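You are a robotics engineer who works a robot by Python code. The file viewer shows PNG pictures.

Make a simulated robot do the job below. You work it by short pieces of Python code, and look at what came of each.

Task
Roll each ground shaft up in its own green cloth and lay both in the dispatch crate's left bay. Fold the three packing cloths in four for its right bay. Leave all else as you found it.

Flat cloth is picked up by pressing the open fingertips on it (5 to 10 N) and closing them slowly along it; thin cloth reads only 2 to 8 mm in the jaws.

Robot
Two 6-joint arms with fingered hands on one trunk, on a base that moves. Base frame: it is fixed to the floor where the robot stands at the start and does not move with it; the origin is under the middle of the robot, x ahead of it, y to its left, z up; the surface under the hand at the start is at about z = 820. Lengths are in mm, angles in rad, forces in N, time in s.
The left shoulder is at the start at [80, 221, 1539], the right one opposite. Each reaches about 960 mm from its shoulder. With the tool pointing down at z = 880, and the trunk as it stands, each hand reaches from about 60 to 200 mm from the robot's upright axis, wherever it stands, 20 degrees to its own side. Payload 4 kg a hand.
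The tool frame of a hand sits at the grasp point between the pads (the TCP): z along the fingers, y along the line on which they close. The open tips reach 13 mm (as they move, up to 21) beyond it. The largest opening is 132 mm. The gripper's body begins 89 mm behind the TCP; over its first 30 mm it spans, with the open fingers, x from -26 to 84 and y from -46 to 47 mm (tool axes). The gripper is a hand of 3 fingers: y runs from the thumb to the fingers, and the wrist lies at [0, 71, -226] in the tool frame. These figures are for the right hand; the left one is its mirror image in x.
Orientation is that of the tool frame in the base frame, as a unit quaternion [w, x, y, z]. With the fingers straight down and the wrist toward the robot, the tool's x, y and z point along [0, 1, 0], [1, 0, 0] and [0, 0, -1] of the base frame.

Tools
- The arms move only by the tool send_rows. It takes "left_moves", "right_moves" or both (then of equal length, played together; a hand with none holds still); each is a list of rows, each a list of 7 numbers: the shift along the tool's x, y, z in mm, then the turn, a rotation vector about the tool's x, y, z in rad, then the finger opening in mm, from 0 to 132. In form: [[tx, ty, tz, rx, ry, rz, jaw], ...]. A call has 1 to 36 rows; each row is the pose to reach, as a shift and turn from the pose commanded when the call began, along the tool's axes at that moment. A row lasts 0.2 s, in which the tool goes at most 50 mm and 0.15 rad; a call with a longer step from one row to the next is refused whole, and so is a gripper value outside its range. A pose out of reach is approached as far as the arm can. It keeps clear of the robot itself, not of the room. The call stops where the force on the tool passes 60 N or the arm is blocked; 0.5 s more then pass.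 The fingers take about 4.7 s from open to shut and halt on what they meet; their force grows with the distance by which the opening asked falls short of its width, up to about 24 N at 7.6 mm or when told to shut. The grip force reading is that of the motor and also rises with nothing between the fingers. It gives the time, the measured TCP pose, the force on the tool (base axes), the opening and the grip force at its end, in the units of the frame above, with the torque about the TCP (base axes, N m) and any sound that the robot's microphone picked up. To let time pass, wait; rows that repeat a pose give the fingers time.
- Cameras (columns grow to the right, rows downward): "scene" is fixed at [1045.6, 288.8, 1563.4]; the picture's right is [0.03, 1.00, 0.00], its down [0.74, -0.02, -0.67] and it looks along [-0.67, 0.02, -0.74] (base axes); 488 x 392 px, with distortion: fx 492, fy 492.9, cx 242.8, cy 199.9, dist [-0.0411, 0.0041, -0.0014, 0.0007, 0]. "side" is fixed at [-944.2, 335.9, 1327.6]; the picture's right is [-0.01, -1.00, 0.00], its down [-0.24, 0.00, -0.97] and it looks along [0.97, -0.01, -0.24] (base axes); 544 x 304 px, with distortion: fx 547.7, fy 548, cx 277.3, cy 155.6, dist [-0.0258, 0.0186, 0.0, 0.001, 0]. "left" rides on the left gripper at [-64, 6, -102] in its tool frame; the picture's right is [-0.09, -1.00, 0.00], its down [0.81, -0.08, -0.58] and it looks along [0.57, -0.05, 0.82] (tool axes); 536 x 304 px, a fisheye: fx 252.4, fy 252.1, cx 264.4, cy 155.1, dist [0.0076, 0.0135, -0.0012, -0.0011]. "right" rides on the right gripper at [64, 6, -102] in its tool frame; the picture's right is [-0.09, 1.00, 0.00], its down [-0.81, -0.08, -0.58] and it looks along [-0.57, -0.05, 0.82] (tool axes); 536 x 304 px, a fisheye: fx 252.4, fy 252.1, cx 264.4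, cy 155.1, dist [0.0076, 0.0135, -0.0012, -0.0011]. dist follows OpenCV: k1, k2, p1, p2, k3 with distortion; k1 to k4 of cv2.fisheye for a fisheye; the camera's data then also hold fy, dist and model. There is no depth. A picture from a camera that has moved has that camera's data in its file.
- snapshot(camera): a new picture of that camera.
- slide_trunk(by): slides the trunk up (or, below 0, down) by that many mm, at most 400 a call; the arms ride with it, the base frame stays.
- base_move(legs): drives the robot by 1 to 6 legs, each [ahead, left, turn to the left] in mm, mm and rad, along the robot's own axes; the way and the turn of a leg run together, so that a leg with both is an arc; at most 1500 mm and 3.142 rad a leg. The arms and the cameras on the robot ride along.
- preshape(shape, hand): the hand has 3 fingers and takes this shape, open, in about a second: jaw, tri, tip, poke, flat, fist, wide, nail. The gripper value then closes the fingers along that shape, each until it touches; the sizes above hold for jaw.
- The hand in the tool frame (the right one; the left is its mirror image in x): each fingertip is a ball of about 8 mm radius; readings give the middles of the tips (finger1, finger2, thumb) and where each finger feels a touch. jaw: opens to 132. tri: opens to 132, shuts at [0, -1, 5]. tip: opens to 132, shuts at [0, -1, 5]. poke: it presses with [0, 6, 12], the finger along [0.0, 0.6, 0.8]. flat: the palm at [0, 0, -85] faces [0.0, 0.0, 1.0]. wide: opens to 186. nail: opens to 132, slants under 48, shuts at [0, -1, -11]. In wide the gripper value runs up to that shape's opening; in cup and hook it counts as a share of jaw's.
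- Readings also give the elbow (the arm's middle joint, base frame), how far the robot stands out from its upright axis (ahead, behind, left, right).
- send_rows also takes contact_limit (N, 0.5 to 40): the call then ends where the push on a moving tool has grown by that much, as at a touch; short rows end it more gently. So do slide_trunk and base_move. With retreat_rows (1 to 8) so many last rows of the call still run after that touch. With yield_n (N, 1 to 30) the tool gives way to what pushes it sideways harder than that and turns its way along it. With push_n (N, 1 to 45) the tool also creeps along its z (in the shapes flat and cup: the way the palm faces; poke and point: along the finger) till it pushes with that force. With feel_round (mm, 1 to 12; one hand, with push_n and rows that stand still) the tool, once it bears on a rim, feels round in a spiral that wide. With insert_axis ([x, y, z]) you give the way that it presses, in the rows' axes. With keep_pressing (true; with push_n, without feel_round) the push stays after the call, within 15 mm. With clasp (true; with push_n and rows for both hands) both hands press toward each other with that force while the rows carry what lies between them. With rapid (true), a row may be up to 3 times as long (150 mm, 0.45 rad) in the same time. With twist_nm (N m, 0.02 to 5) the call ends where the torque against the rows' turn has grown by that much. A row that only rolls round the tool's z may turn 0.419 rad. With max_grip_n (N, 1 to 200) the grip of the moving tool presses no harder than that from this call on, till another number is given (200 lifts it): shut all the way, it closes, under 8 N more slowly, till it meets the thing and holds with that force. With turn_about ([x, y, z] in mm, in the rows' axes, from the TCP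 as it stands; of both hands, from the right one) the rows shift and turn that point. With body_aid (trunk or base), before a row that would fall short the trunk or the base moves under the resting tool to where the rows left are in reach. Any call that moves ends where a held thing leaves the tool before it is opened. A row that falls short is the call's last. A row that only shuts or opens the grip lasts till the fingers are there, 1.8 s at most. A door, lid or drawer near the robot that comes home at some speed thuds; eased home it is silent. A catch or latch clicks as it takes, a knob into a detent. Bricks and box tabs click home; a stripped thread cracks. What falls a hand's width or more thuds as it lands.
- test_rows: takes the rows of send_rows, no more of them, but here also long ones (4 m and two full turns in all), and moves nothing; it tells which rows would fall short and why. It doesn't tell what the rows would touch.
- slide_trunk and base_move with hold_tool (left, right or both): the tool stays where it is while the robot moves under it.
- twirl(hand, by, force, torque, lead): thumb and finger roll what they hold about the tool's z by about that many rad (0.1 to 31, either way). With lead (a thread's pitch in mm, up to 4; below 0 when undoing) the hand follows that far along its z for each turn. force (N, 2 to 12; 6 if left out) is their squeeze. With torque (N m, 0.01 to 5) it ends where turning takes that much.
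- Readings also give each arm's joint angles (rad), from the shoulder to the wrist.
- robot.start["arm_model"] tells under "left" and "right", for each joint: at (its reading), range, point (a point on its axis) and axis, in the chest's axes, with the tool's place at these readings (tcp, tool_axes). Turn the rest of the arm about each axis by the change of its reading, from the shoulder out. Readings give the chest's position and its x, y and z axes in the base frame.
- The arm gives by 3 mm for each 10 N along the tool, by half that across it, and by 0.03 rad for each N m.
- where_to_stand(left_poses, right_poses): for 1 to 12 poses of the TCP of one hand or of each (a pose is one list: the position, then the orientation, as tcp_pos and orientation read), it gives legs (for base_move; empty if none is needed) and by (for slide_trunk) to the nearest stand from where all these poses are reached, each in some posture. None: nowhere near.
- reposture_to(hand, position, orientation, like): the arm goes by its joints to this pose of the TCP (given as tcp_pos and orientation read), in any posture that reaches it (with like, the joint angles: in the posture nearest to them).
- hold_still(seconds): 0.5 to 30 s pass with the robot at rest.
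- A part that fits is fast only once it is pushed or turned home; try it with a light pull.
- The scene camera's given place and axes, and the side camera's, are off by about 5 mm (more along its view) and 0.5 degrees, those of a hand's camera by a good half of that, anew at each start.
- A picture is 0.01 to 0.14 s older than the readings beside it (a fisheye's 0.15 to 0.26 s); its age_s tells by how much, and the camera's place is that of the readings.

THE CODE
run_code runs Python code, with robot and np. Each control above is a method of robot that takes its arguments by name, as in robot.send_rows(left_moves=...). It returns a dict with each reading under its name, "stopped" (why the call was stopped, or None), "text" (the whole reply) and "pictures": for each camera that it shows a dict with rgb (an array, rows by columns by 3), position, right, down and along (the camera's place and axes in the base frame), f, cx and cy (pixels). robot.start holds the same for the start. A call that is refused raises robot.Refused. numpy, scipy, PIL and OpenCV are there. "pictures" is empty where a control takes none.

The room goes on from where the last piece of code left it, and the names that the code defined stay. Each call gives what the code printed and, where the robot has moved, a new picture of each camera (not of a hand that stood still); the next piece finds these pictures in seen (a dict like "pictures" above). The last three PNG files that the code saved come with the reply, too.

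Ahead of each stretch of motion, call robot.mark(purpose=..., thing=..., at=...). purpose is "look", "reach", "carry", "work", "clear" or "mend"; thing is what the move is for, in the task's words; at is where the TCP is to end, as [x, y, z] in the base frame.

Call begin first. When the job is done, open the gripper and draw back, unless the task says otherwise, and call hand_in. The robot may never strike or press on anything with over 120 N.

Request:
begin()

```text
The code runs in /workdir/runs/start0.
time: 0.0
left_tcp_pos: [728.4, 221.5, 993.4]
left_orientation: [0.175, 0.686, 0.685, 0.173]
left_contact_force: [0.0, 0.0, 0.0]
left_moment: [0.0, 0.0, 0.0]
left_opening: 132.0
left_gripper_force: 0.1
left_shape: jaw
left_fingertips: [[-12.6, 74.3, 5.2], [11.8, 74.6, 5.1], [-0.5, -75.6, 3.9]]
left_joint angles: [0.0, 0.646, 0.0, 0.937, 0.0, -1.778, 0.0]
left_elbow: [336.0, 221.0, 1262.0]
right_tcp_pos: [595.4, 37.4, 992.6]
right_orientation: [-0.001, 0.707, 0.707, -0.001]
right_contact_force: [0.0, 0.0, 0.0]
right_moment: [0.0, 0.0, 0.0]
right_opening: 132.0
right_gripper_force: 0.0
right_shape: jaw
right_fingertips: [[11.7, 74.0, 4.8], [-12.1, 73.8, 4.9], [-0.4, -75.4, 3.9]]
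right_joint angles: [-0.417, 0.85, 0.0, 0.538, 0.293, -2.023, 0.457]
right_elbow: [361.0, -97.0, 1320.0]
trunk travel left (down, up): [-791.0, 49.0]
robot x, y, heading: [3.3, -0.8, -0.001]
stands out: [810.0, 290.0, 290.0, 310.0]
chest position: [5.5, 1.2, 1538.7]
chest axes: [[1.0, 0.0, -0.0037], [0.0, 1.0, -0.0008], [0.0037, 0.0008, 1.0]]
at 0 s; pictures: scene, right, left, side
```

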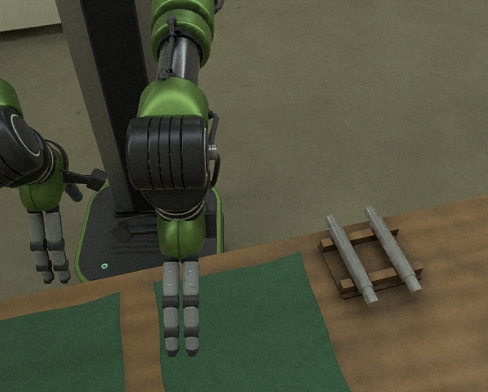

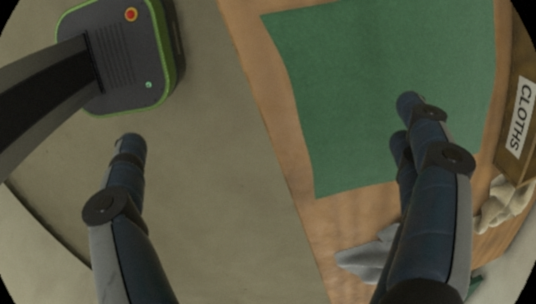

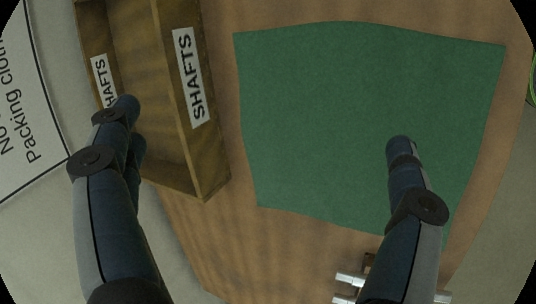

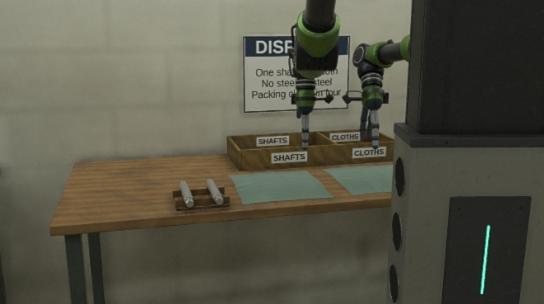

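```python
import cv2, os, json
from PIL import Image
print(os.getcwd())
s=robot.start
print(s.keys())
for k,v in s['pictures'].items():
    print(k,{a:(b if a!='rgb' else b.shape) for a,b in v.items()})
print(s['arm_model'])
def save(pic,name,scale=3,crop=None):
    im=pic['rgb'] if isinstance(pic,dict) else pic
    if crop: im=im[crop[1]:crop[3],crop[0]:crop[2]]
    im=cv2.resize(np.ascontiguousarray(im),None,fx=scale,fy=scale,interpolation=cv2.INTER_CUBIC)
    Image.fromarray(im).save(name)
save(s['pictures']['side'],'side.png');save(s['pictures']['right'],'right.png');save(s['pictures']['left'],'left.png')
```

```text
/workdir/runs/start0
dict_keys(['stopped', 'text', 'time', 'left_tcp_pos', 'left_orientation', 'left_contact_force', 'left_moment', 'left_opening', 'left_gripper_force', 'left_shape', 'left_fingertips', 'left_joint angles', 'left_elbow', 'right_tcp_pos', 'right_orientation', 'right_contact_force', 'right_moment', 'right_opening', 'right_gripper_force', 'right_shape', 'right_fingertips', 'right_joint angles', 'right_elbow', 'trunk travel left (down, up)', 'robot x, y, heading', 'stands out', 'chest position', 'chest axes', 'pictures', 'arm_model'])
scene {'position': array([1045.6,  288.8, 1563.4]), 'right': array([0.0322, 0.9995, 0.    ]), 'down': array([ 0.7443, -0.0239, -0.6674]), 'along': array([-0.667 ,  0.0215, -0.7447]), 'f': 492.0, 'cx': 242.8, 'cy': 199.9, 'fy': 492.9, 'dist': array([-0.0411,  0.0041, -0.0014,  0.0007,  0.    ]), 'model': 'radial', 'age_s': 0.059, 'rgb': (392, 488, 3)}
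right {'position': array([ 601.4,  101.1, 1095.2]), 'right': array([ 0.9957, -0.0924, -0.0018]), 'down': array([-0.0746, -0.8154,  0.5742]), 'along': array([-0.0545, -0.5716, -0.8187]), 'f': 252.4, 'cx': 264.4, 'cy': 155.1, 'fy': 252.1, 'dist': array([ 0.0076,  0.0135, -0.0012, -0.0011]), 'model': 'fisheye', 'age_s': 0.224, 'rgb': (304, 536, 3)}
left {'position': array([ 684.7,  157.6, 1085.8]), 'right': array([-0.875 , -0.0925, -0.4751]), 'down': array([-0.3409,  0.8146,  0.4693]), 'along': array([ 0.3436,  0.5726, -0.7443]), 'f': 252.4, 'cx': 264.4, 'cy': 155.1, 'fy': 252.1, 'dist': array([ 0.0076,  0.0135, -0.0012, -0.0011]), 'model': 'fisheye', 'age_s': 0.185, 'rgb': (304, 536, 3)}
side {'position': array([-944.2,  335.9, 1327.6]), 'right': array([-0.0145, -0.9999,  0.    ]), 'down': array([-0.2364,  0.0034, -0.9716]), 'along': array([ 0.9715, -0.014 , -0.2364]), 'f': 547.7, 'cx': 277.3, 'cy': 155.6, 'fy': 548.0, 'dist': array([-0.0258,  0.0186,  0.    ,  0.001 ,  0.    ]), 'model': 'radial', 'age_s': 0.048, 'rgb': (304, 544, 3)}
{'left': {'at': [0.00017, 0.64525, 0.0, 0.93742, 0.00052, -1.77936, -0.00017], 'range': [[-1.8675, 1.8675], [-1.15192, 2.16421], [0.0, 0.0], [0.03491, 2.56563], [-2.86234, 2.86234], [-2.00713, 2.00713], [-3.00197, 3.00197]], 'point': [[74.0, 219.6, 104.2], [74.4, 219.7, 0.6], [142.4, 219.7, -89.0], [331.2, 219.9, -275.3], [441.2, 219.9, -311.5], [673.8, 219.9, -307.9], [660.4, 220.0, -376.6]], 'axis': [[-0.0037, -0.0008, 1.0], [0.0001, -1.0, -0.0008], [0.0, 0.0, 0.0], [0.0001, -1.0, -0.0008], [-0.9999, -0.0001, -0.0156], [0.0001, -1.0, -0.0002], [0.1918, -0.0002, 0.9814]], 'slides': [False, False, False, False, False, False, False], 'tcp': [721.1, 220.0, -539.5], 'tool_axes': [[0.0002, 1.0, 0.0001], [0.8751, -0.0002, 0.484], [0.484, 0.0, -0.8751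]]}, 'right': {'at': [-0.41644, 0.8505, 0.0, 0.53809, 0.29252, -2.02353, 0.45745], 'range': [[-1.8675, 1.8675], [-1.15192, 2.16421], [0.0, 0.0], [0.03491, 2.56563], [-2.86234, 2.86234], [-2.00713, 2.00713], [-3.00197, 3.00197]], 'point': [[74.0, -222.1, 103.9], [74.4, -222.0, 0.2], [152.0, -187.8, -73.7], [355.8, -97.7, -217.5], [448.2, -56.9, -274.3], [657.5, 35.6, -315.6], [612.8, 35.6, -369.5]], 'axis': [[0.0037, 0.0008, -1.0], [0.4044, -0.9146, 0.0008], [0.0, 0.0, 0.0], [0.4044, -0.9146, 0.0008], [0.9001, 0.3979, -0.1776], [0.3405, -0.8966, -0.283], [-0.6381, 0.0007, -0.7699]], 'slides': [False, False, False, False, False, False, False], 'tcp': [588.2, 35.9, -541.6], 'tool_axes': [[-0.0005, 1.0, 0.0013], [1.0, 0.0005, 0.0061], [0.0061, 0.0014, -1.0]]}}
at 0 s; pictures: side.png, right.png, left.png
```

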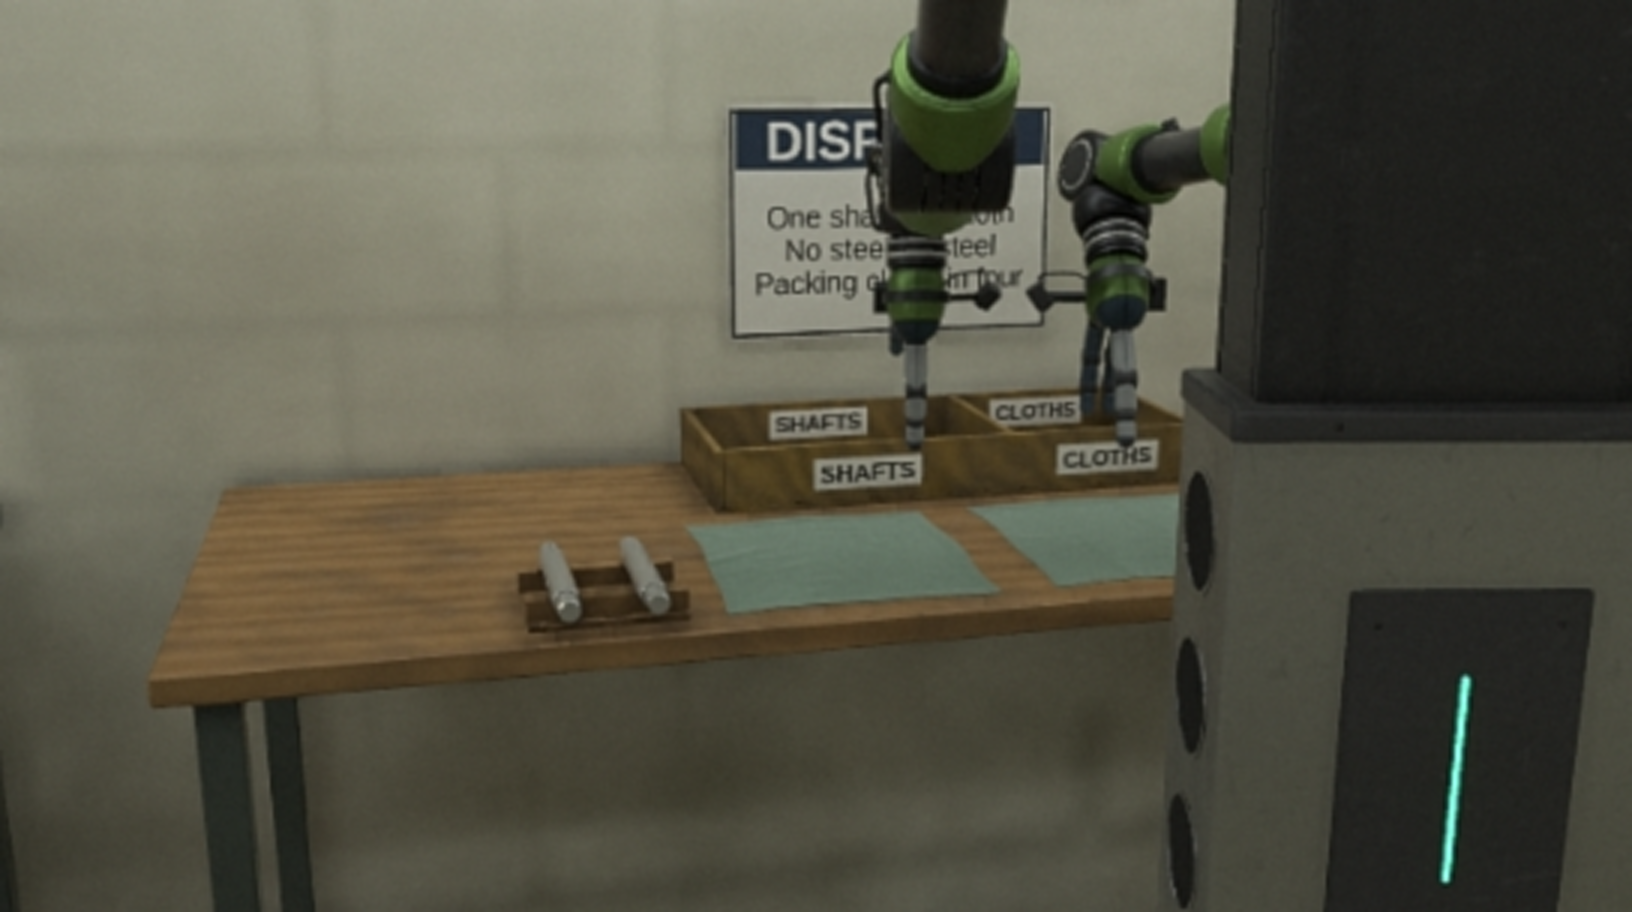

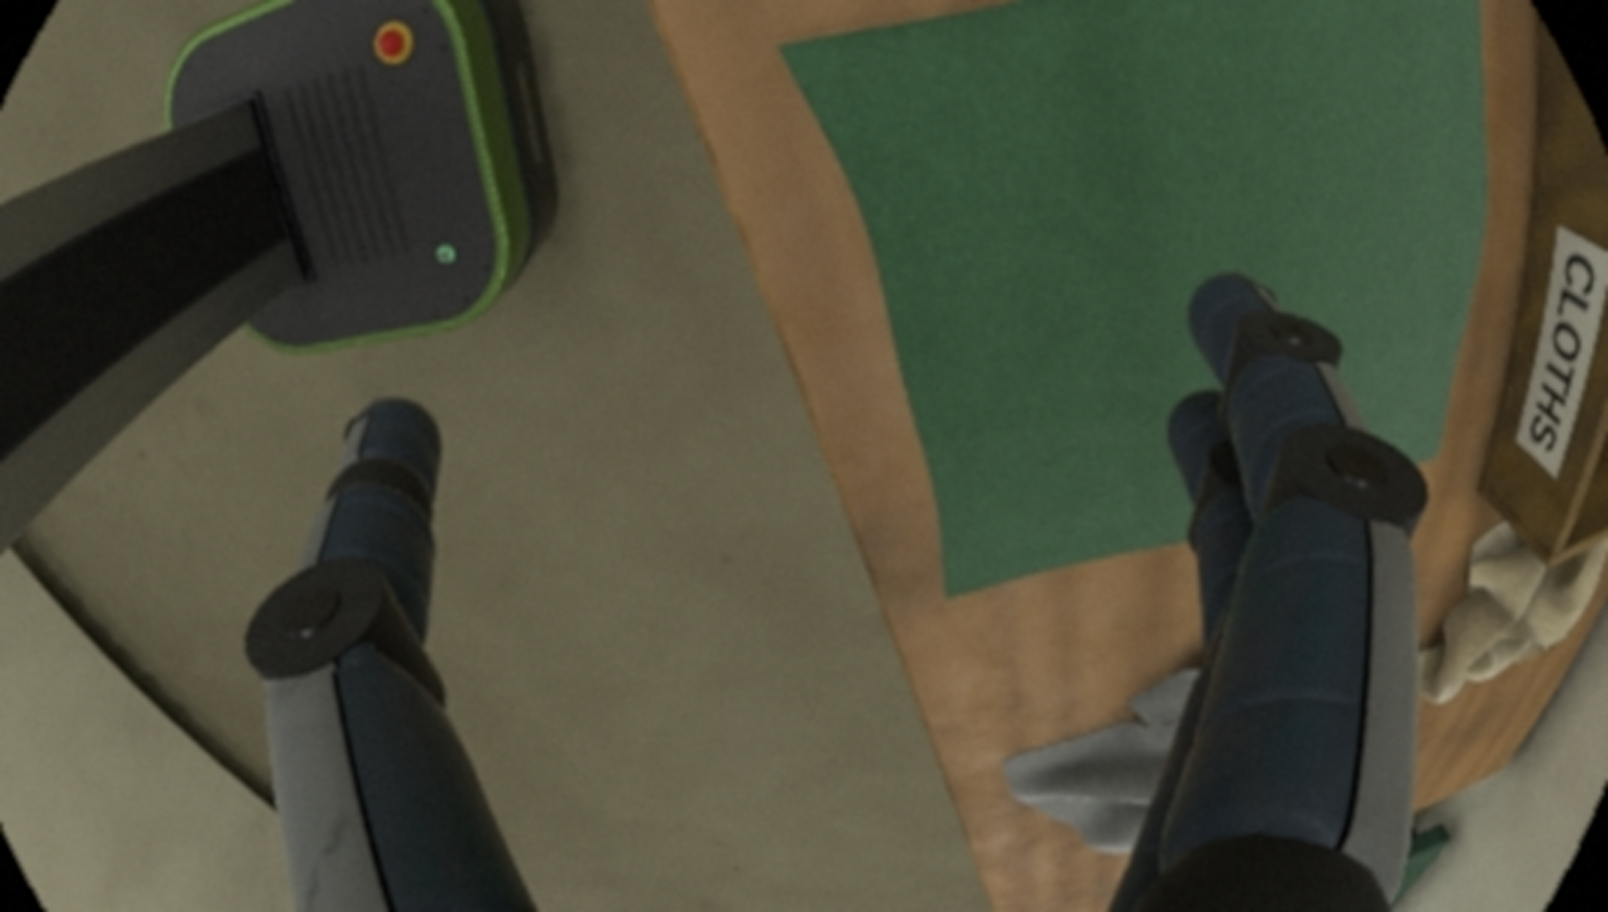

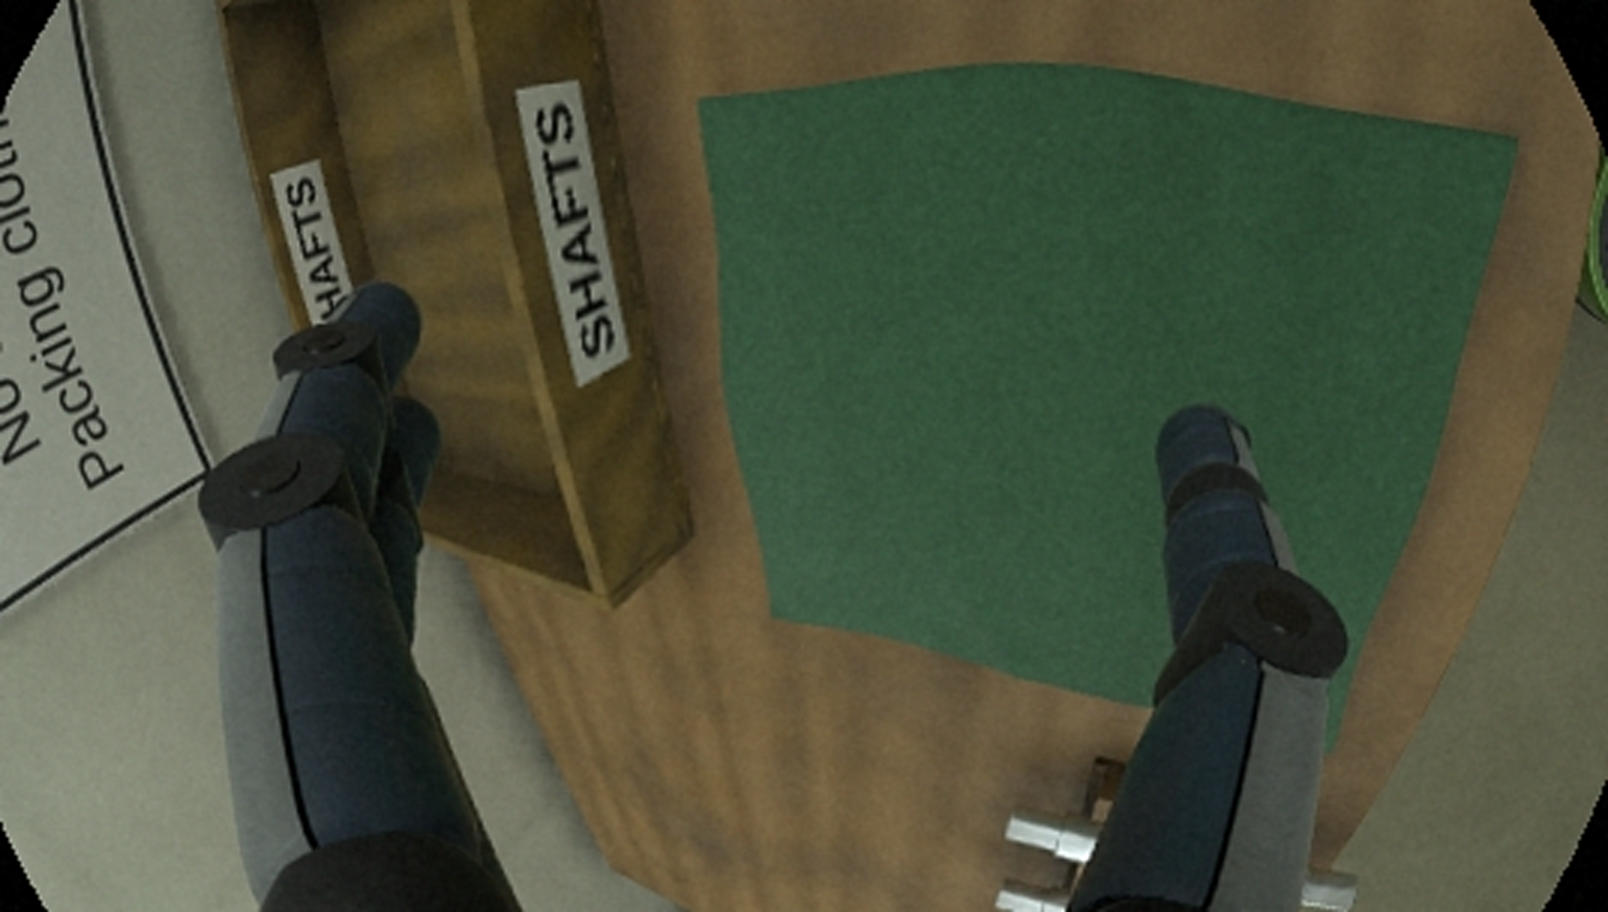

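```python
from scipy.spatial.transform import Rotation as Rot
def proj(pic,P):
    P=np.asarray(P,float); sh=P.shape[:-1]; P=P.reshape(-1,3)-pic['position']
    x=P@pic['right'];y=P@pic['down'];z=P@pic['along']
    d=pic['dist']
    if pic['model']=='fisheye':
        r=np.hypot(x,y);th=np.arctan2(r,z)
        td=th*(1+d[0]*th**2+d[1]*th**4+d[2]*th**6+d[3]*th**8)
        u=x/np.maximum(r,1e-9)*td;v=y/np.maximum(r,1e-9)*td
        bad=th>1.35
    else:
        bad=z<=1
        a=x/np.where(bad,1,z);b=y/np.where(bad,1,z);r2=a*a+b*b
        k=1+d[0]*r2+d[1]*r2**2+d[4]*r2**3
        u=a*k+2*d[2]*a*b+d[3]*(r2+2*a*a);v=b*k+d[2]*(r2+2*b*b)+2*d[3]*a*b
        bad|=r2>1
    uv=np.stack([u*pic['f']+pic['cx'],v*pic['fy']+pic['cy']],-1)
    uv[bad]=-1000
    return uv.reshape(sh+(2,))
def ray(pic,uv):
    K=np.array([[pic['f'],0,pic['cx']],[0,pic['fy'],pic['cy']],[0,0,1]])
    p=np.array(uv,float).reshape(-1,1,2)
    if pic['model']=='fisheye': q=cv2.fisheye.undistortPoints(p,K,np.array(pic['dist'],float)).reshape(-1,2)
    else: q=cv2.undistortPoints(p,K,np.array(pic['dist'],float)).reshape(-1,2)
    r=q[:,:1]*pic['right']+q[:,1:]*pic['down']+pic['along']
    r/=np.linalg.norm(r,axis=1,keepdims=True)
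    return r if np.ndim(uv)>1 else r[0]
def onz(pic,uv,z=820):
    r=ray(pic,uv); t=(z-pic['position'][2])/r[...,2]
    return pic['position']+r*np.asarray(t)[...,None]
def tri(*obs):
    A=np.zeros((3,3));b=np.zeros(3)
    L=[]
    for pic,uv in obs:
        r=ray(pic,uv);M=np.eye(3)-np.outer(r,r);A+=M;b+=M@pic['position'];L.append((M,pic['position']))
    p=np.linalg.solve(A,b)
    return p.round(1),[round(float(np.linalg.norm(M@(p-o))),1) for M,o in L]
def ortho(pic,xr,yr,z=820,res=1.0,grid=50,name=None):
    # image up=+x, left=+y
    xs=np.arange(xr[1],xr[0],-res);ys=np.arange(yr[1],yr[0],-res)
    X,Y=np.meshgrid(xs,ys,indexing='ij')
    uv=proj(pic,np.stack([X,Y,np.full_like(X,z)],-1)).astype(np.float32)
    im=cv2.remap(np.ascontiguousarray(pic['rgb']),uv[...,0],uv[...,1],cv2.INTER_CUBIC)
    if grid:
        ov=im.copy()
        for x in range(int(np.ceil(xr[0]/grid))*grid,int(xr[1]),grid):
            r=int((xr[1]-x)/res);cv2.line(ov,(0,r),(im.shape[1],r),(255,255,255),1)
        for y in range(int(np.ceil(yr[0]/grid))*grid,int(yr[1]),grid):
            c=int((yr[1]-y)/res);cv2.line(ov,(c,0),(c,im.shape[0]),(255,255,255),1)
        im=cv2.addWeighted(im,.8,ov,.2,0)
        for x in range(int(np.ceil(xr[0]/grid))*grid,int(xr[1]),grid):
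            r=int((xr[1]-x)/res);cv2.putText(im,str(x),(0,r),0,.4,(255,255,0),1)
        for y in range(int(np.ceil(yr[0]/grid))*grid,int(yr[1]),grid):
            c=int((yr[1]-y)/res);cv2.putText(im,str(y),(c-12,12),0,.4,(255,255,0),1)
    if name: Image.fromarray(im).save(name)
    return im
P0=s['pictures']
ortho(P0['scene'],(400,1000),(-200,800),res=.7,name='a.png')
ortho(P0['right'],(450,1400),(-1100,300),res=1,name='b.png')
ortho(P0['left'],(450,1400),(-200,900),res=1,name='c.png')
```

```text
at 0 s; pictures: a.png, b.png, c.png
```

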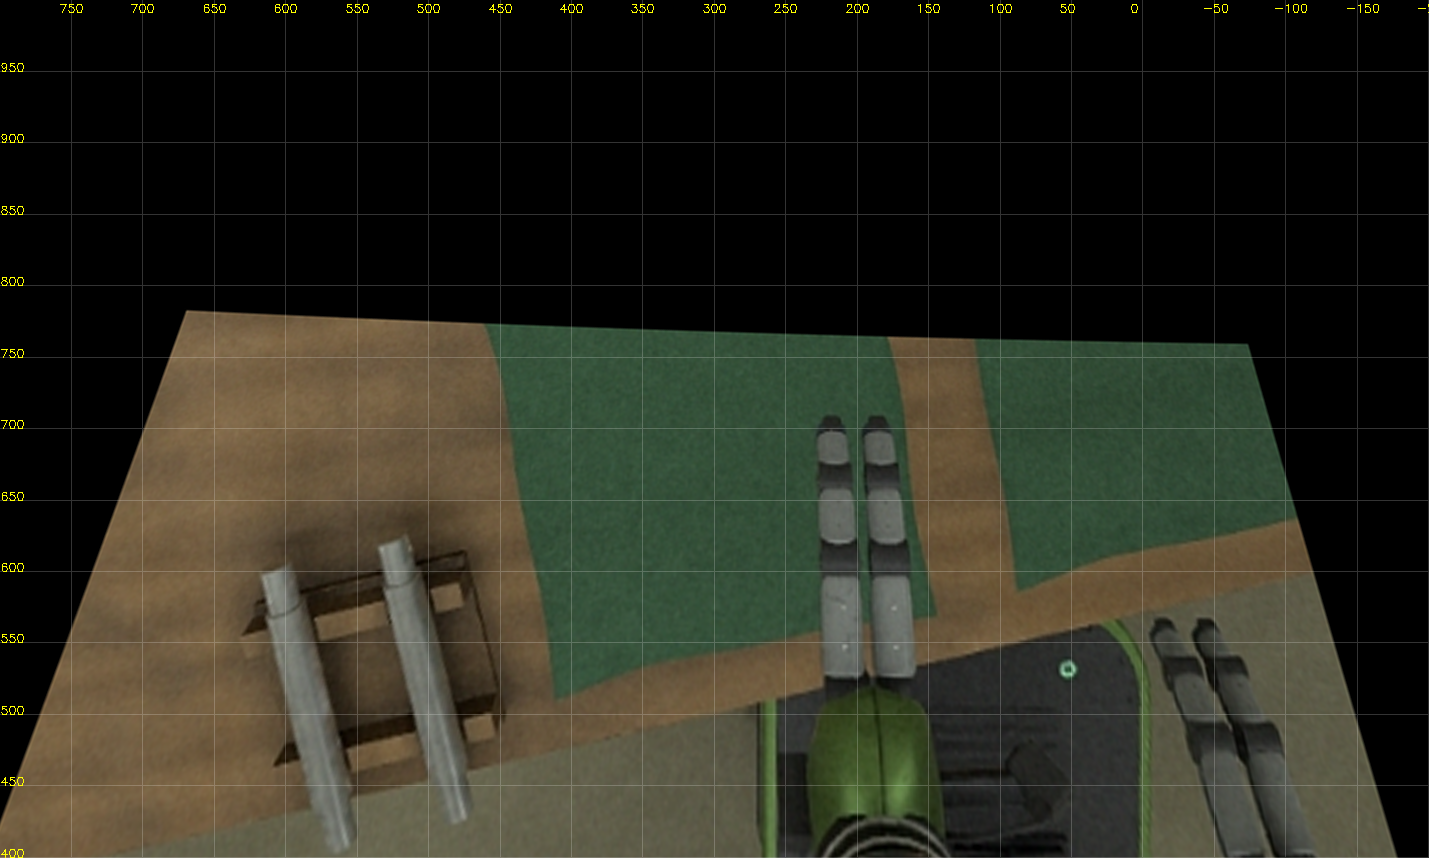

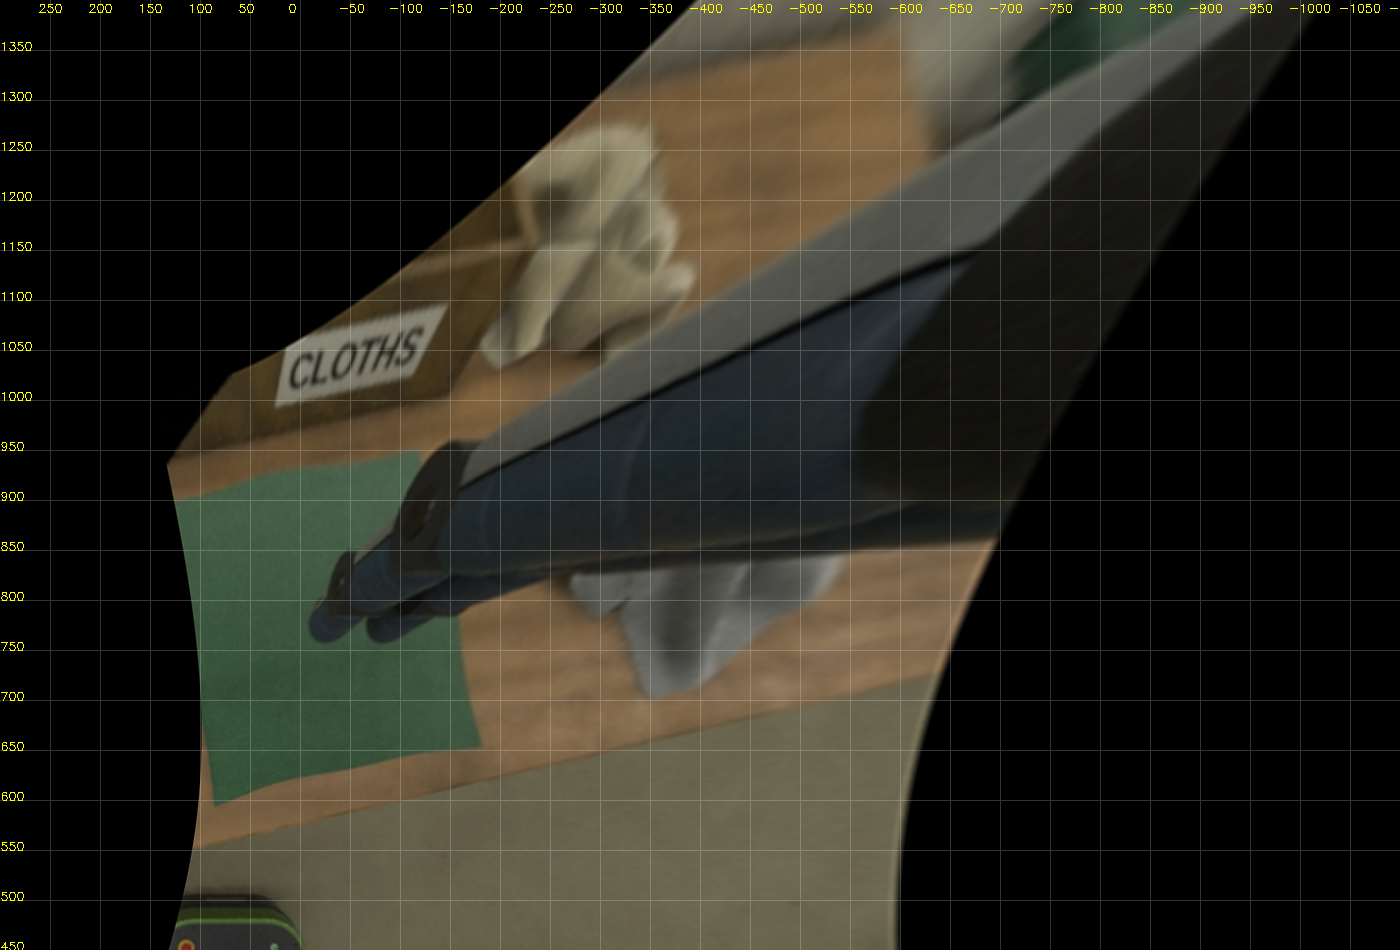

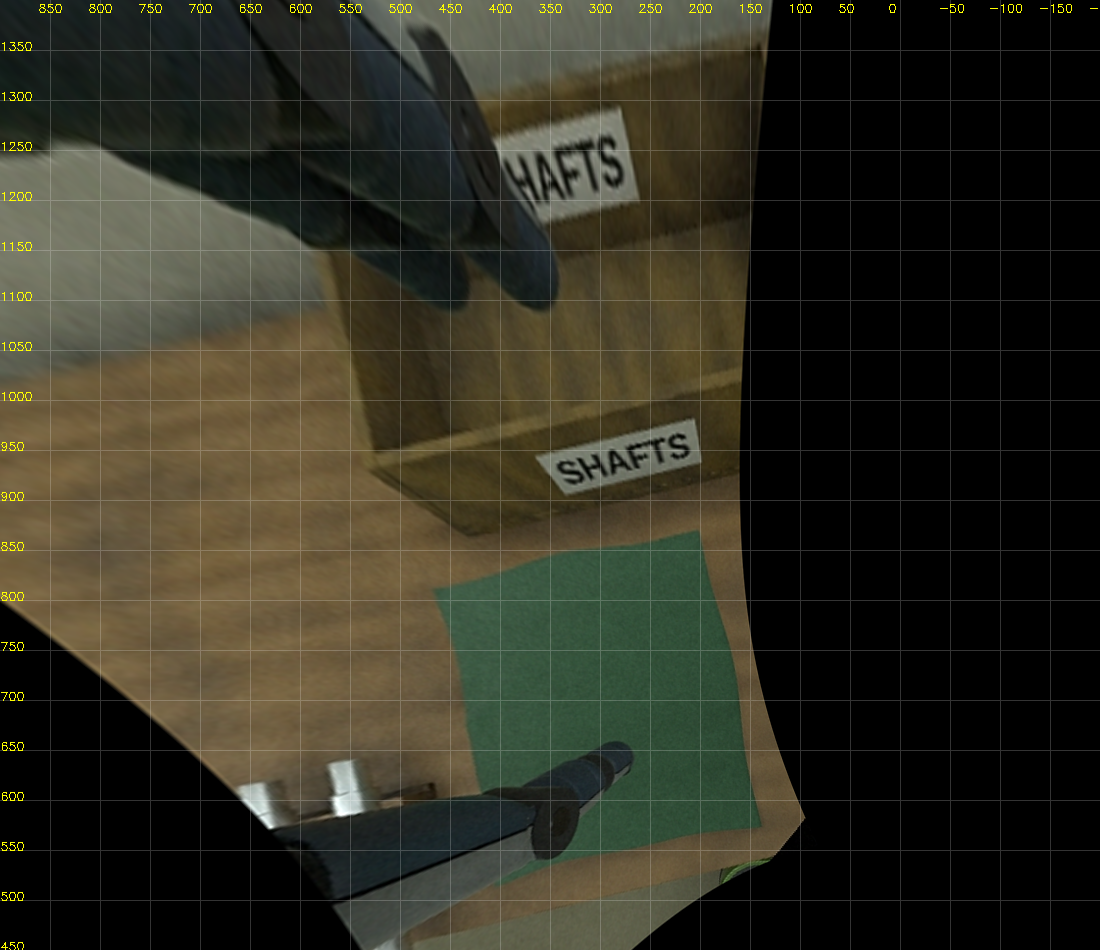

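```python
import time
def avgsnap(cam,n=6):
    ims=[];p=None
    for i in range(n):
        r=robot.snapshot(camera=cam);p=dict(r['pictures'][cam]);ims.append(p['rgb'].astype(float))
    p['rgb']=np.clip(np.mean(ims,0),0,255).round().astype(np.uint8)
    return p
sc0=avgsnap('scene',3);sd0=avgsnap('side',3)
def zoom(pic,crop,scale,name,step=10,gain=1.0):
    im=pic['rgb'][crop[1]:crop[3],crop[0]:crop[2]]
    im=np.clip(im.astype(float)*gain,0,255).astype(np.uint8)
    im=cv2.resize(np.ascontiguousarray(im),None,fx=scale,fy=scale,interpolation=cv2.INTER_CUBIC)
    for u in range(int(np.ceil(crop[0]/step))*step,crop[2],step):
        c=int((u-crop[0]+.5)*scale);cv2.line(im,(c,0),(c,8),(255,255,0),1);cv2.putText(im,str(u),(c-12,20),0,.4,(255,255,0),1)
    for v in range(int(np.ceil(crop[1]/step))*step,crop[3],step):
        r=int((v-crop[1]+.5)*scale);cv2.line(im,(0,r),(8,r),(255,255,0),1);cv2.putText(im,str(v),(10,r+4),0,.4,(255,255,0),1)
    Image.fromarray(im).save(name)
zoom(sc0,(300,190,440,320),8,'a.png',gain=1.3)
zoom(sd0,(160,160,260,220),12,'b.png',gain=1.3)
zoom(sc0,(0,0,488,392),3,'c.png',step=20,gain=1.4)
print(robot.snapshot(camera='side')['text'])
```

```text
taken
at 0 s; pictures: a.png, b.png, c.png
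```

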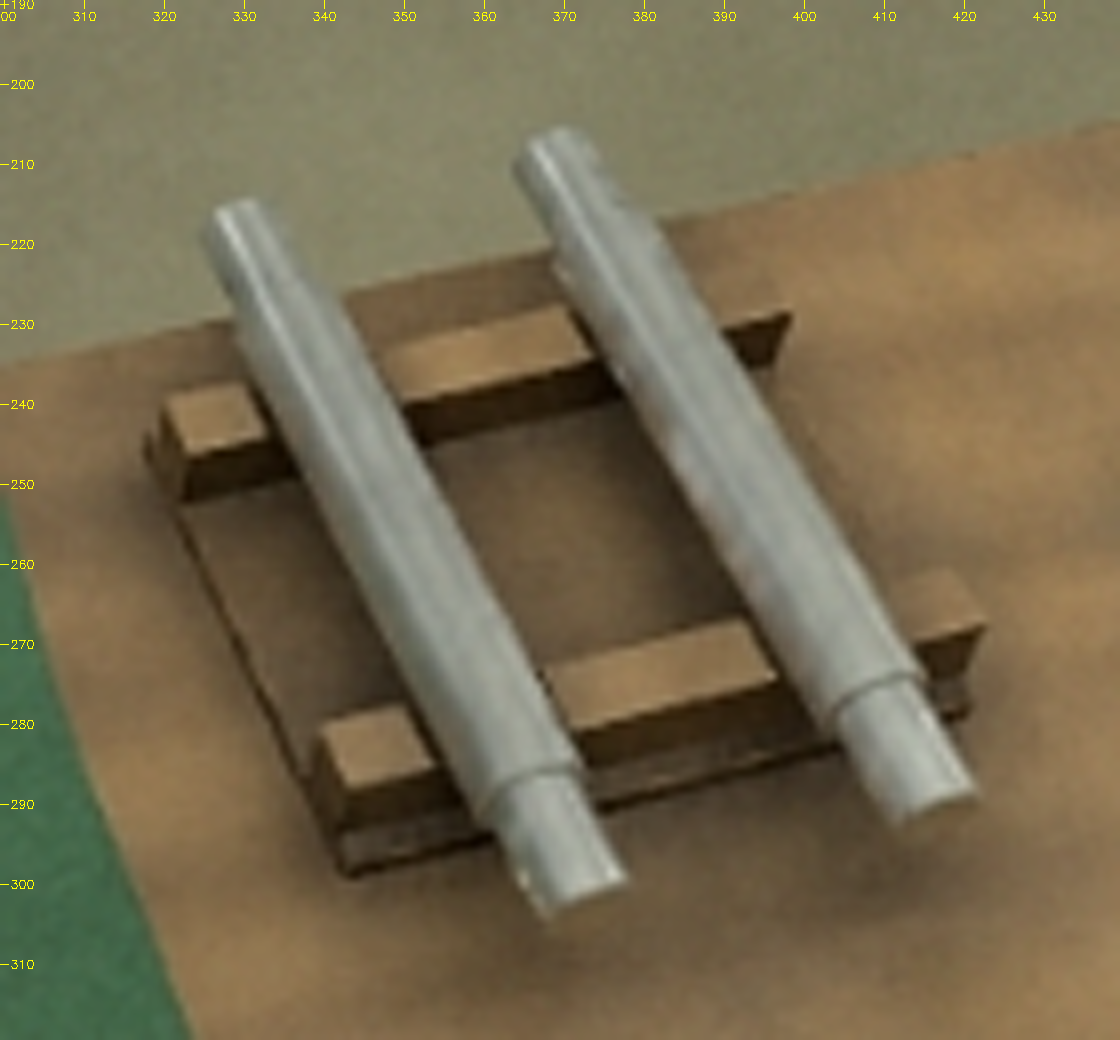

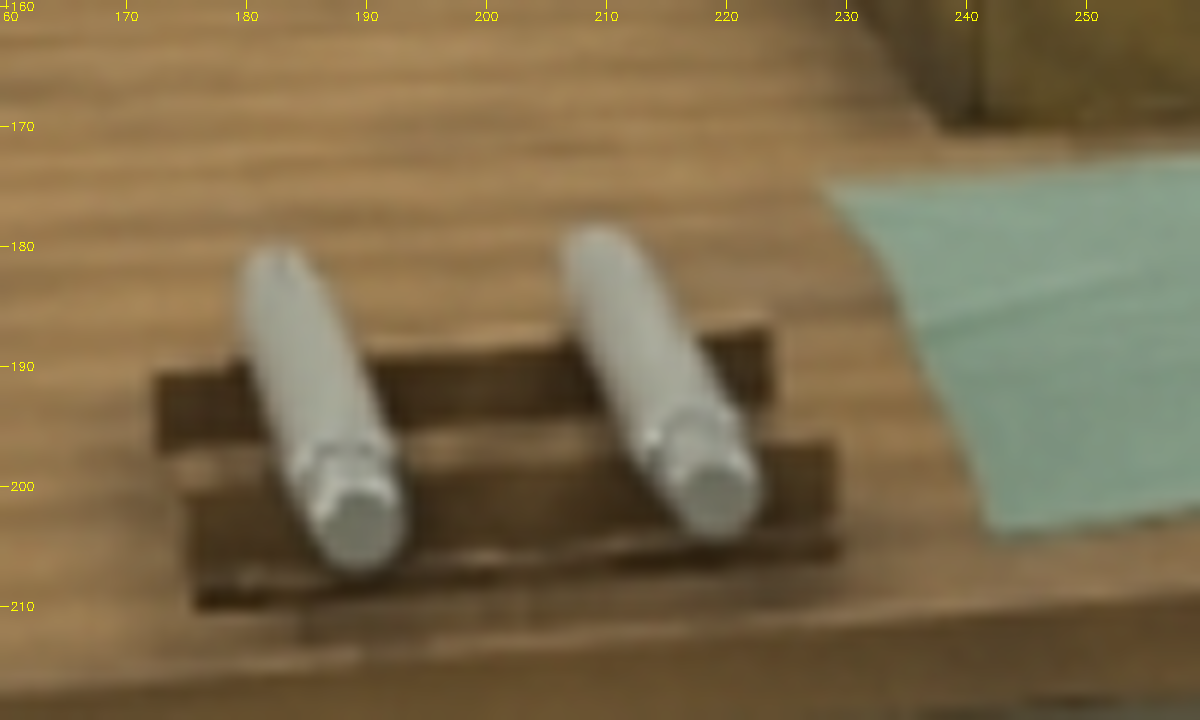

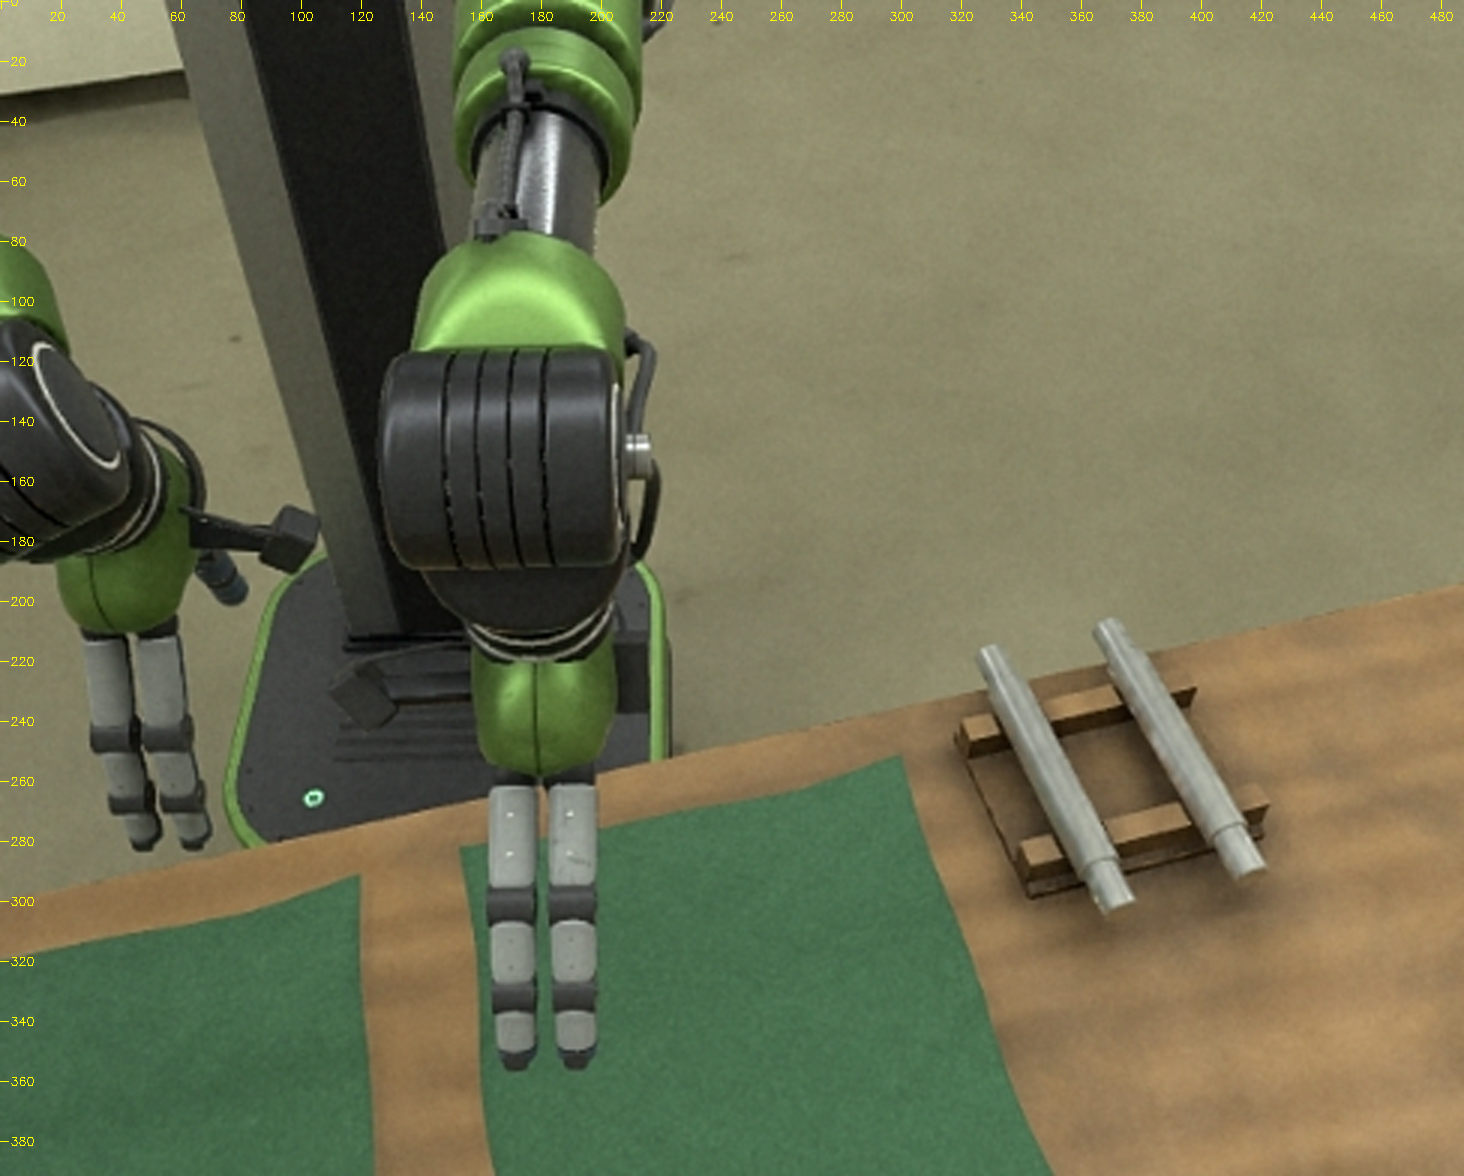

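```python
L0=P0['left'];R0=P0['right']
print('cloth1 NL',tri((sc0,(300,251.3)),(sd0,(241.7,204.3))))
print('cloth1 NR',tri((sc0,(153,282)),(sd0,(332.5,197)),(L0,(506,46))))
print('cloth1 FL',tri((sd0,(228,174.7)),(L0,(257,205))))
print('cloth1 FR',tri((sd0,(306.5,170)),(L0,(232.5,32.7))))
print('cloth2 NL',tri((sc0,(119.5,291)),(sd0,(351.5,195)),(R0,(259.5,14.7))))
print('shaft1 near end',tri((sc0,(329,216.5)),(sd0,(219.2,201.3))))
print('shaft2 near end',tri((sc0,(368,208)),(sd0,(189.3,203.7))))
print('shaft1 far end',tri((sc0,(373,301.5)),(L0,(336,276)),(sd0,(209.3,181.3))))
print('shaft2 far end',tri((sc0,(416.5,290.5)),(L0,(332.5,299)),(sd0,(182.5,183))))
for z in (850,855,860):
    print(z,onz(sc0,[(329,216.5),(373,301.5),(368,208),(416.5,290.5)],z).round(1).tolist())
print('crate NL bottom',tri((sd0,(240.5,170)),(L0,(231,178))))
print('crate NL top',tri((sd0,(240.5,149.5)),(L0,(203.5,202))))
for z in(890,900):
    print(onz(sd0,[(240.5,149.5),(227,136.3),(317,131.5),(335,143.5),(378,129.5)],z).round())
print(onz(sd0,[(49.5,227),(74.5,163.5),(390,198)],820).round())
print(onz(sc0,[(0,298),(487,195)],820).round())
```

```text
cloth1 NL (array([518.7, 412.7, 830.9]), [2.2, 2.2])
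cloth1 NR (array([578.5, 146.7, 832.7]), [1.2, 6.1, 6.9])
cloth1 FL (array([811.2, 469.4, 828.6]), [8.7, 8.7])
cloth1 FR (array([860.1, 204.8, 836. ]), [5.6, 5.6])
cloth2 NL (array([594.8,  91. , 833. ]), [0.7, 3.8, 4.2])
shaft1 near end (array([461.2, 470.5, 859.1]), [1.7, 1.7])
shaft2 near end (array([442.3, 548.2, 858.8]), [1.9, 1.9])
shaft1 far end (array([643.4, 514.7, 857.6]), [0.8, 5.7, 5.7])
shaft2 far end (array([624.7, 592.4, 857.2]), [0.9, 5.9, 6.6])
850 [[454.0, 471.0, 850.0], [638.3, 516.8, 850.0], [435.4, 549.3, 850.0], [620.3, 594.5, 850.0]]
855 [[458.2, 469.8, 855.0], [641.2, 515.2, 855.0], [439.6, 547.5, 855.0], [623.3, 592.4, 855.0]]
860 [[462.3, 468.5, 860.0], [644.0, 513.6, 860.0], [443.9, 545.7, 860.0], [626.2, 590.3, 860.0]]
crate NL bottom (array([860.6, 430.7, 832.1]), [7.7, 7.7])
crate NL top (array([863.2, 430.3, 901.8]), [8.6, 8.6])
[[ 947.  439.  890.]
 [1180.  504.  890.]
 [1272.  140.  890.]
 [1041.   93.  890.]
 [1312. -120.  890.]]
[[ 904.  437.  900.]
 [1131.  500.  900.]
 [1221.  145.  900.]
 [ 996.   98.  900.]
 [1260. -110.  900.]]
[[ 377.  901.  820.]
 [1029. 1061.  820.]
 [ 604.  -22.  820.]]
[[ 595. -120.  820.]
 [ 383.  815.  820.]]
at 0 s; pictures: none, as the robot has not moved
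```

```python
from scipy.optimize import least_squares
AM=s['arm_model']
TH=np.radians(13.4);EA=np.array([np.cos(TH),np.sin(TH),0]);EB=np.array([-np.sin(TH),np.cos(TH),0]);EZ=np.array([0,0,1.]);A0=558.;ZT=820.
RT=np.stack([EA,EB,EZ],1)
def W(a,b,h=0): return EA*(a+A0)+EB*b+EZ*(ZT+h)
def T(p):
    p=np.asarray(p,float);return np.stack([p@EA-A0,p@EB,p[...,2]-ZT],-1)
def q2R(q): return Rot.from_quat([q[1],q[2],q[3],q[0]]).as_matrix()
def R2q(R):
    q=Rot.from_matrix(R).as_quat();return [float(q[3]),float(q[0]),float(q[1]),float(q[2])]
RSTD=np.array([[0,1,0],[1,0,0],[0,0,-1.]])
def ori(yaw=0,tilt=0,roll=0):
    # yaw (deg) of tool y from +a toward +b; tilt: fingers swing toward tool +y; roll: about tool y
    return RT@Rot.from_euler('z',yaw,degrees=True).as_matrix()@RSTD@Rot.from_euler('x',-tilt,degrees=True).as_matrix()@Rot.from_euler('y',roll,degrees=True).as_matrix()
def rodr(ax,t):
    K=np.array([[0,-ax[2],ax[1]],[ax[2],0,-ax[0]],[-ax[1],ax[0],0]]);return np.eye(3)+np.sin(t)*K+(1-np.cos(t))*K@K
def fk(hand,q,pts=False):
    m=AM[hand];R=np.eye(3);t=np.zeros(3);P=[]
    for i in range(7):
        ax=np.array(m['axis'][i]);p=np.array(m['point'][i]);P.append(R@p+t)
        n=np.linalg.norm(ax)
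        if n<.5: continue
        Ri=rodr(ax/n,q[i]-m['at'][i]);t=t+R@(p-Ri@p);R=R@Ri
    pos=R@np.array(m['tcp'])+t;Ro=R@np.array(m['tool_axes']).T
    return (pos,Ro,P) if pts else (pos,Ro)
IDX=[0,1,3,4,5,6]
def ik(hand,pos,R,chest,q0):
    cp,cR=chest;pl=cR.T@(pos-cp);Rl=cR.T@R
    rg=np.array(AM[hand]['range'])[IDX]
    def f(x):
        q=np.zeros(7);q[IDX]=x;p,Ro=fk(hand,q)
        return np.r_[p-pl,200*Rot.from_matrix(Ro@Rl.T).as_rotvec()]
    x0=np.clip(np.array(q0)[IDX],rg[:,0]+1e-3,rg[:,1]-1e-3)
    r=least_squares(f,x0,bounds=(rg[:,0],rg[:,1]),max_nfev=40)
    q=np.zeros(7);q[IDX]=r.x
    return q,float(np.linalg.norm(r.fun)),float(np.min(np.minimum(r.x-rg[:,0],rg[:,1]-r.x)))
def chest_at(a,b,z,head=0):
    p=W(a,b,0);p[2]=z;return p,RT@Rot.from_euler('z',head,degrees=True).as_matrix()
def chest_of(r): return np.array(r['chest position']),np.array(r['chest axes']).T
for h in('left','right'):
    p,R=fk(h,s[h+'_joint angles']);cp,cR=chest_of(s);print(cR@p+cp,s[h+'_tcp_pos'])
print(ori(-13.4,29).round(2),q2R(s['left_orientation']).round(2))
qL=s['left_joint angles']
for cz in(1585,1539,1450):
  print('chest z',cz)
  for yaw in(-90,-45,0,30,45,60,90,135):
    row=[]
    for a in(0,50,100,200,300,350,400):
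        q,e,m=ik('left',W(a,95,13),ori(yaw),chest_at(-290,0,cz),qL)
        row.append('%5.2f'%m if e<1 else ' x%3d'%e)
    print('%4d'%yaw,' '.join(row))
```

```text
[725.21419191 220.79501868 996.73965235] [728.4, 221.5, 993.4]
[591.34040321  37.02692816 994.56520936] [595.4, 37.4, 992.6]
[[-0.    0.87  0.48]
 [ 1.   -0.   -0.  ]
 [ 0.    0.48 -0.87]] [[ 0.    0.88  0.48]
 [ 1.   -0.   -0.  ]
 [-0.    0.48 -0.88]]
chest z 1585
 -90  0.28  0.33  0.39  0.55  x 30  x 56  x 84
 -45  0.09  0.12  0.16  x  2  x 50  x 76  x104
   0  0.13  0.13  0.16  x  4  x 54  x 80  x108
  30  0.29  0.27  0.28  0.41  x 46  x 73  x101
  45  0.40  0.38  0.38  0.49  x 40  x 67  x 95
  60  0.54  0.51  0.50  0.57  x 32  x 59  x 88
  90  0.83  0.83  0.80  0.82  x 14  x 41  x 71
 135  0.53  0.63  0.70  0.81  0.57  x 17  x 47
chest z 1539
 -90  0.16  0.21  0.26  0.39  x  7  x 33  x 61
 -45  x  9  x  6  0.00  0.15  x 28  x 54  x 82
   0  0.00  x  3  0.00  0.13  x 32  x 59  x 87
  30  0.17  0.14  0.14  0.22  x 24  x 51  x 79
  45  0.29  0.26  0.25  0.30  x 17  x 44  x 73
  60  0.43  0.39  0.38  0.41  x  9  x 36  x 65
  90  0.78  0.73  0.70  0.70  0.57  x 17  x 46
 135  0.44  0.54  0.60  0.69  0.81  0.54  x 20
chest z 1450
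 -90  x 10  x  1  0.04  0.15  0.31  0.43  x 23
 -45  x 54  x 54  x 52  x 36  0.11  x 19  x 47
   0  x 44  x 50  x 53  x 45  0.10  x 24  x 52
  30  x  9  x 16  x 19  x 13  0.13  x 15  x 44
  45  0.08  0.04  0.02  0.05  0.20  x  8  x 37
  60  0.23  0.19  0.17  0.18  0.29  0.27  x 28
  90  0.56  0.53  0.50  0.49  0.55  0.64  x  7
 135  0.33  0.42  0.47  0.54  0.62  0.67  0.74
at 0 s; pictures: none, as the robot has not moved
```

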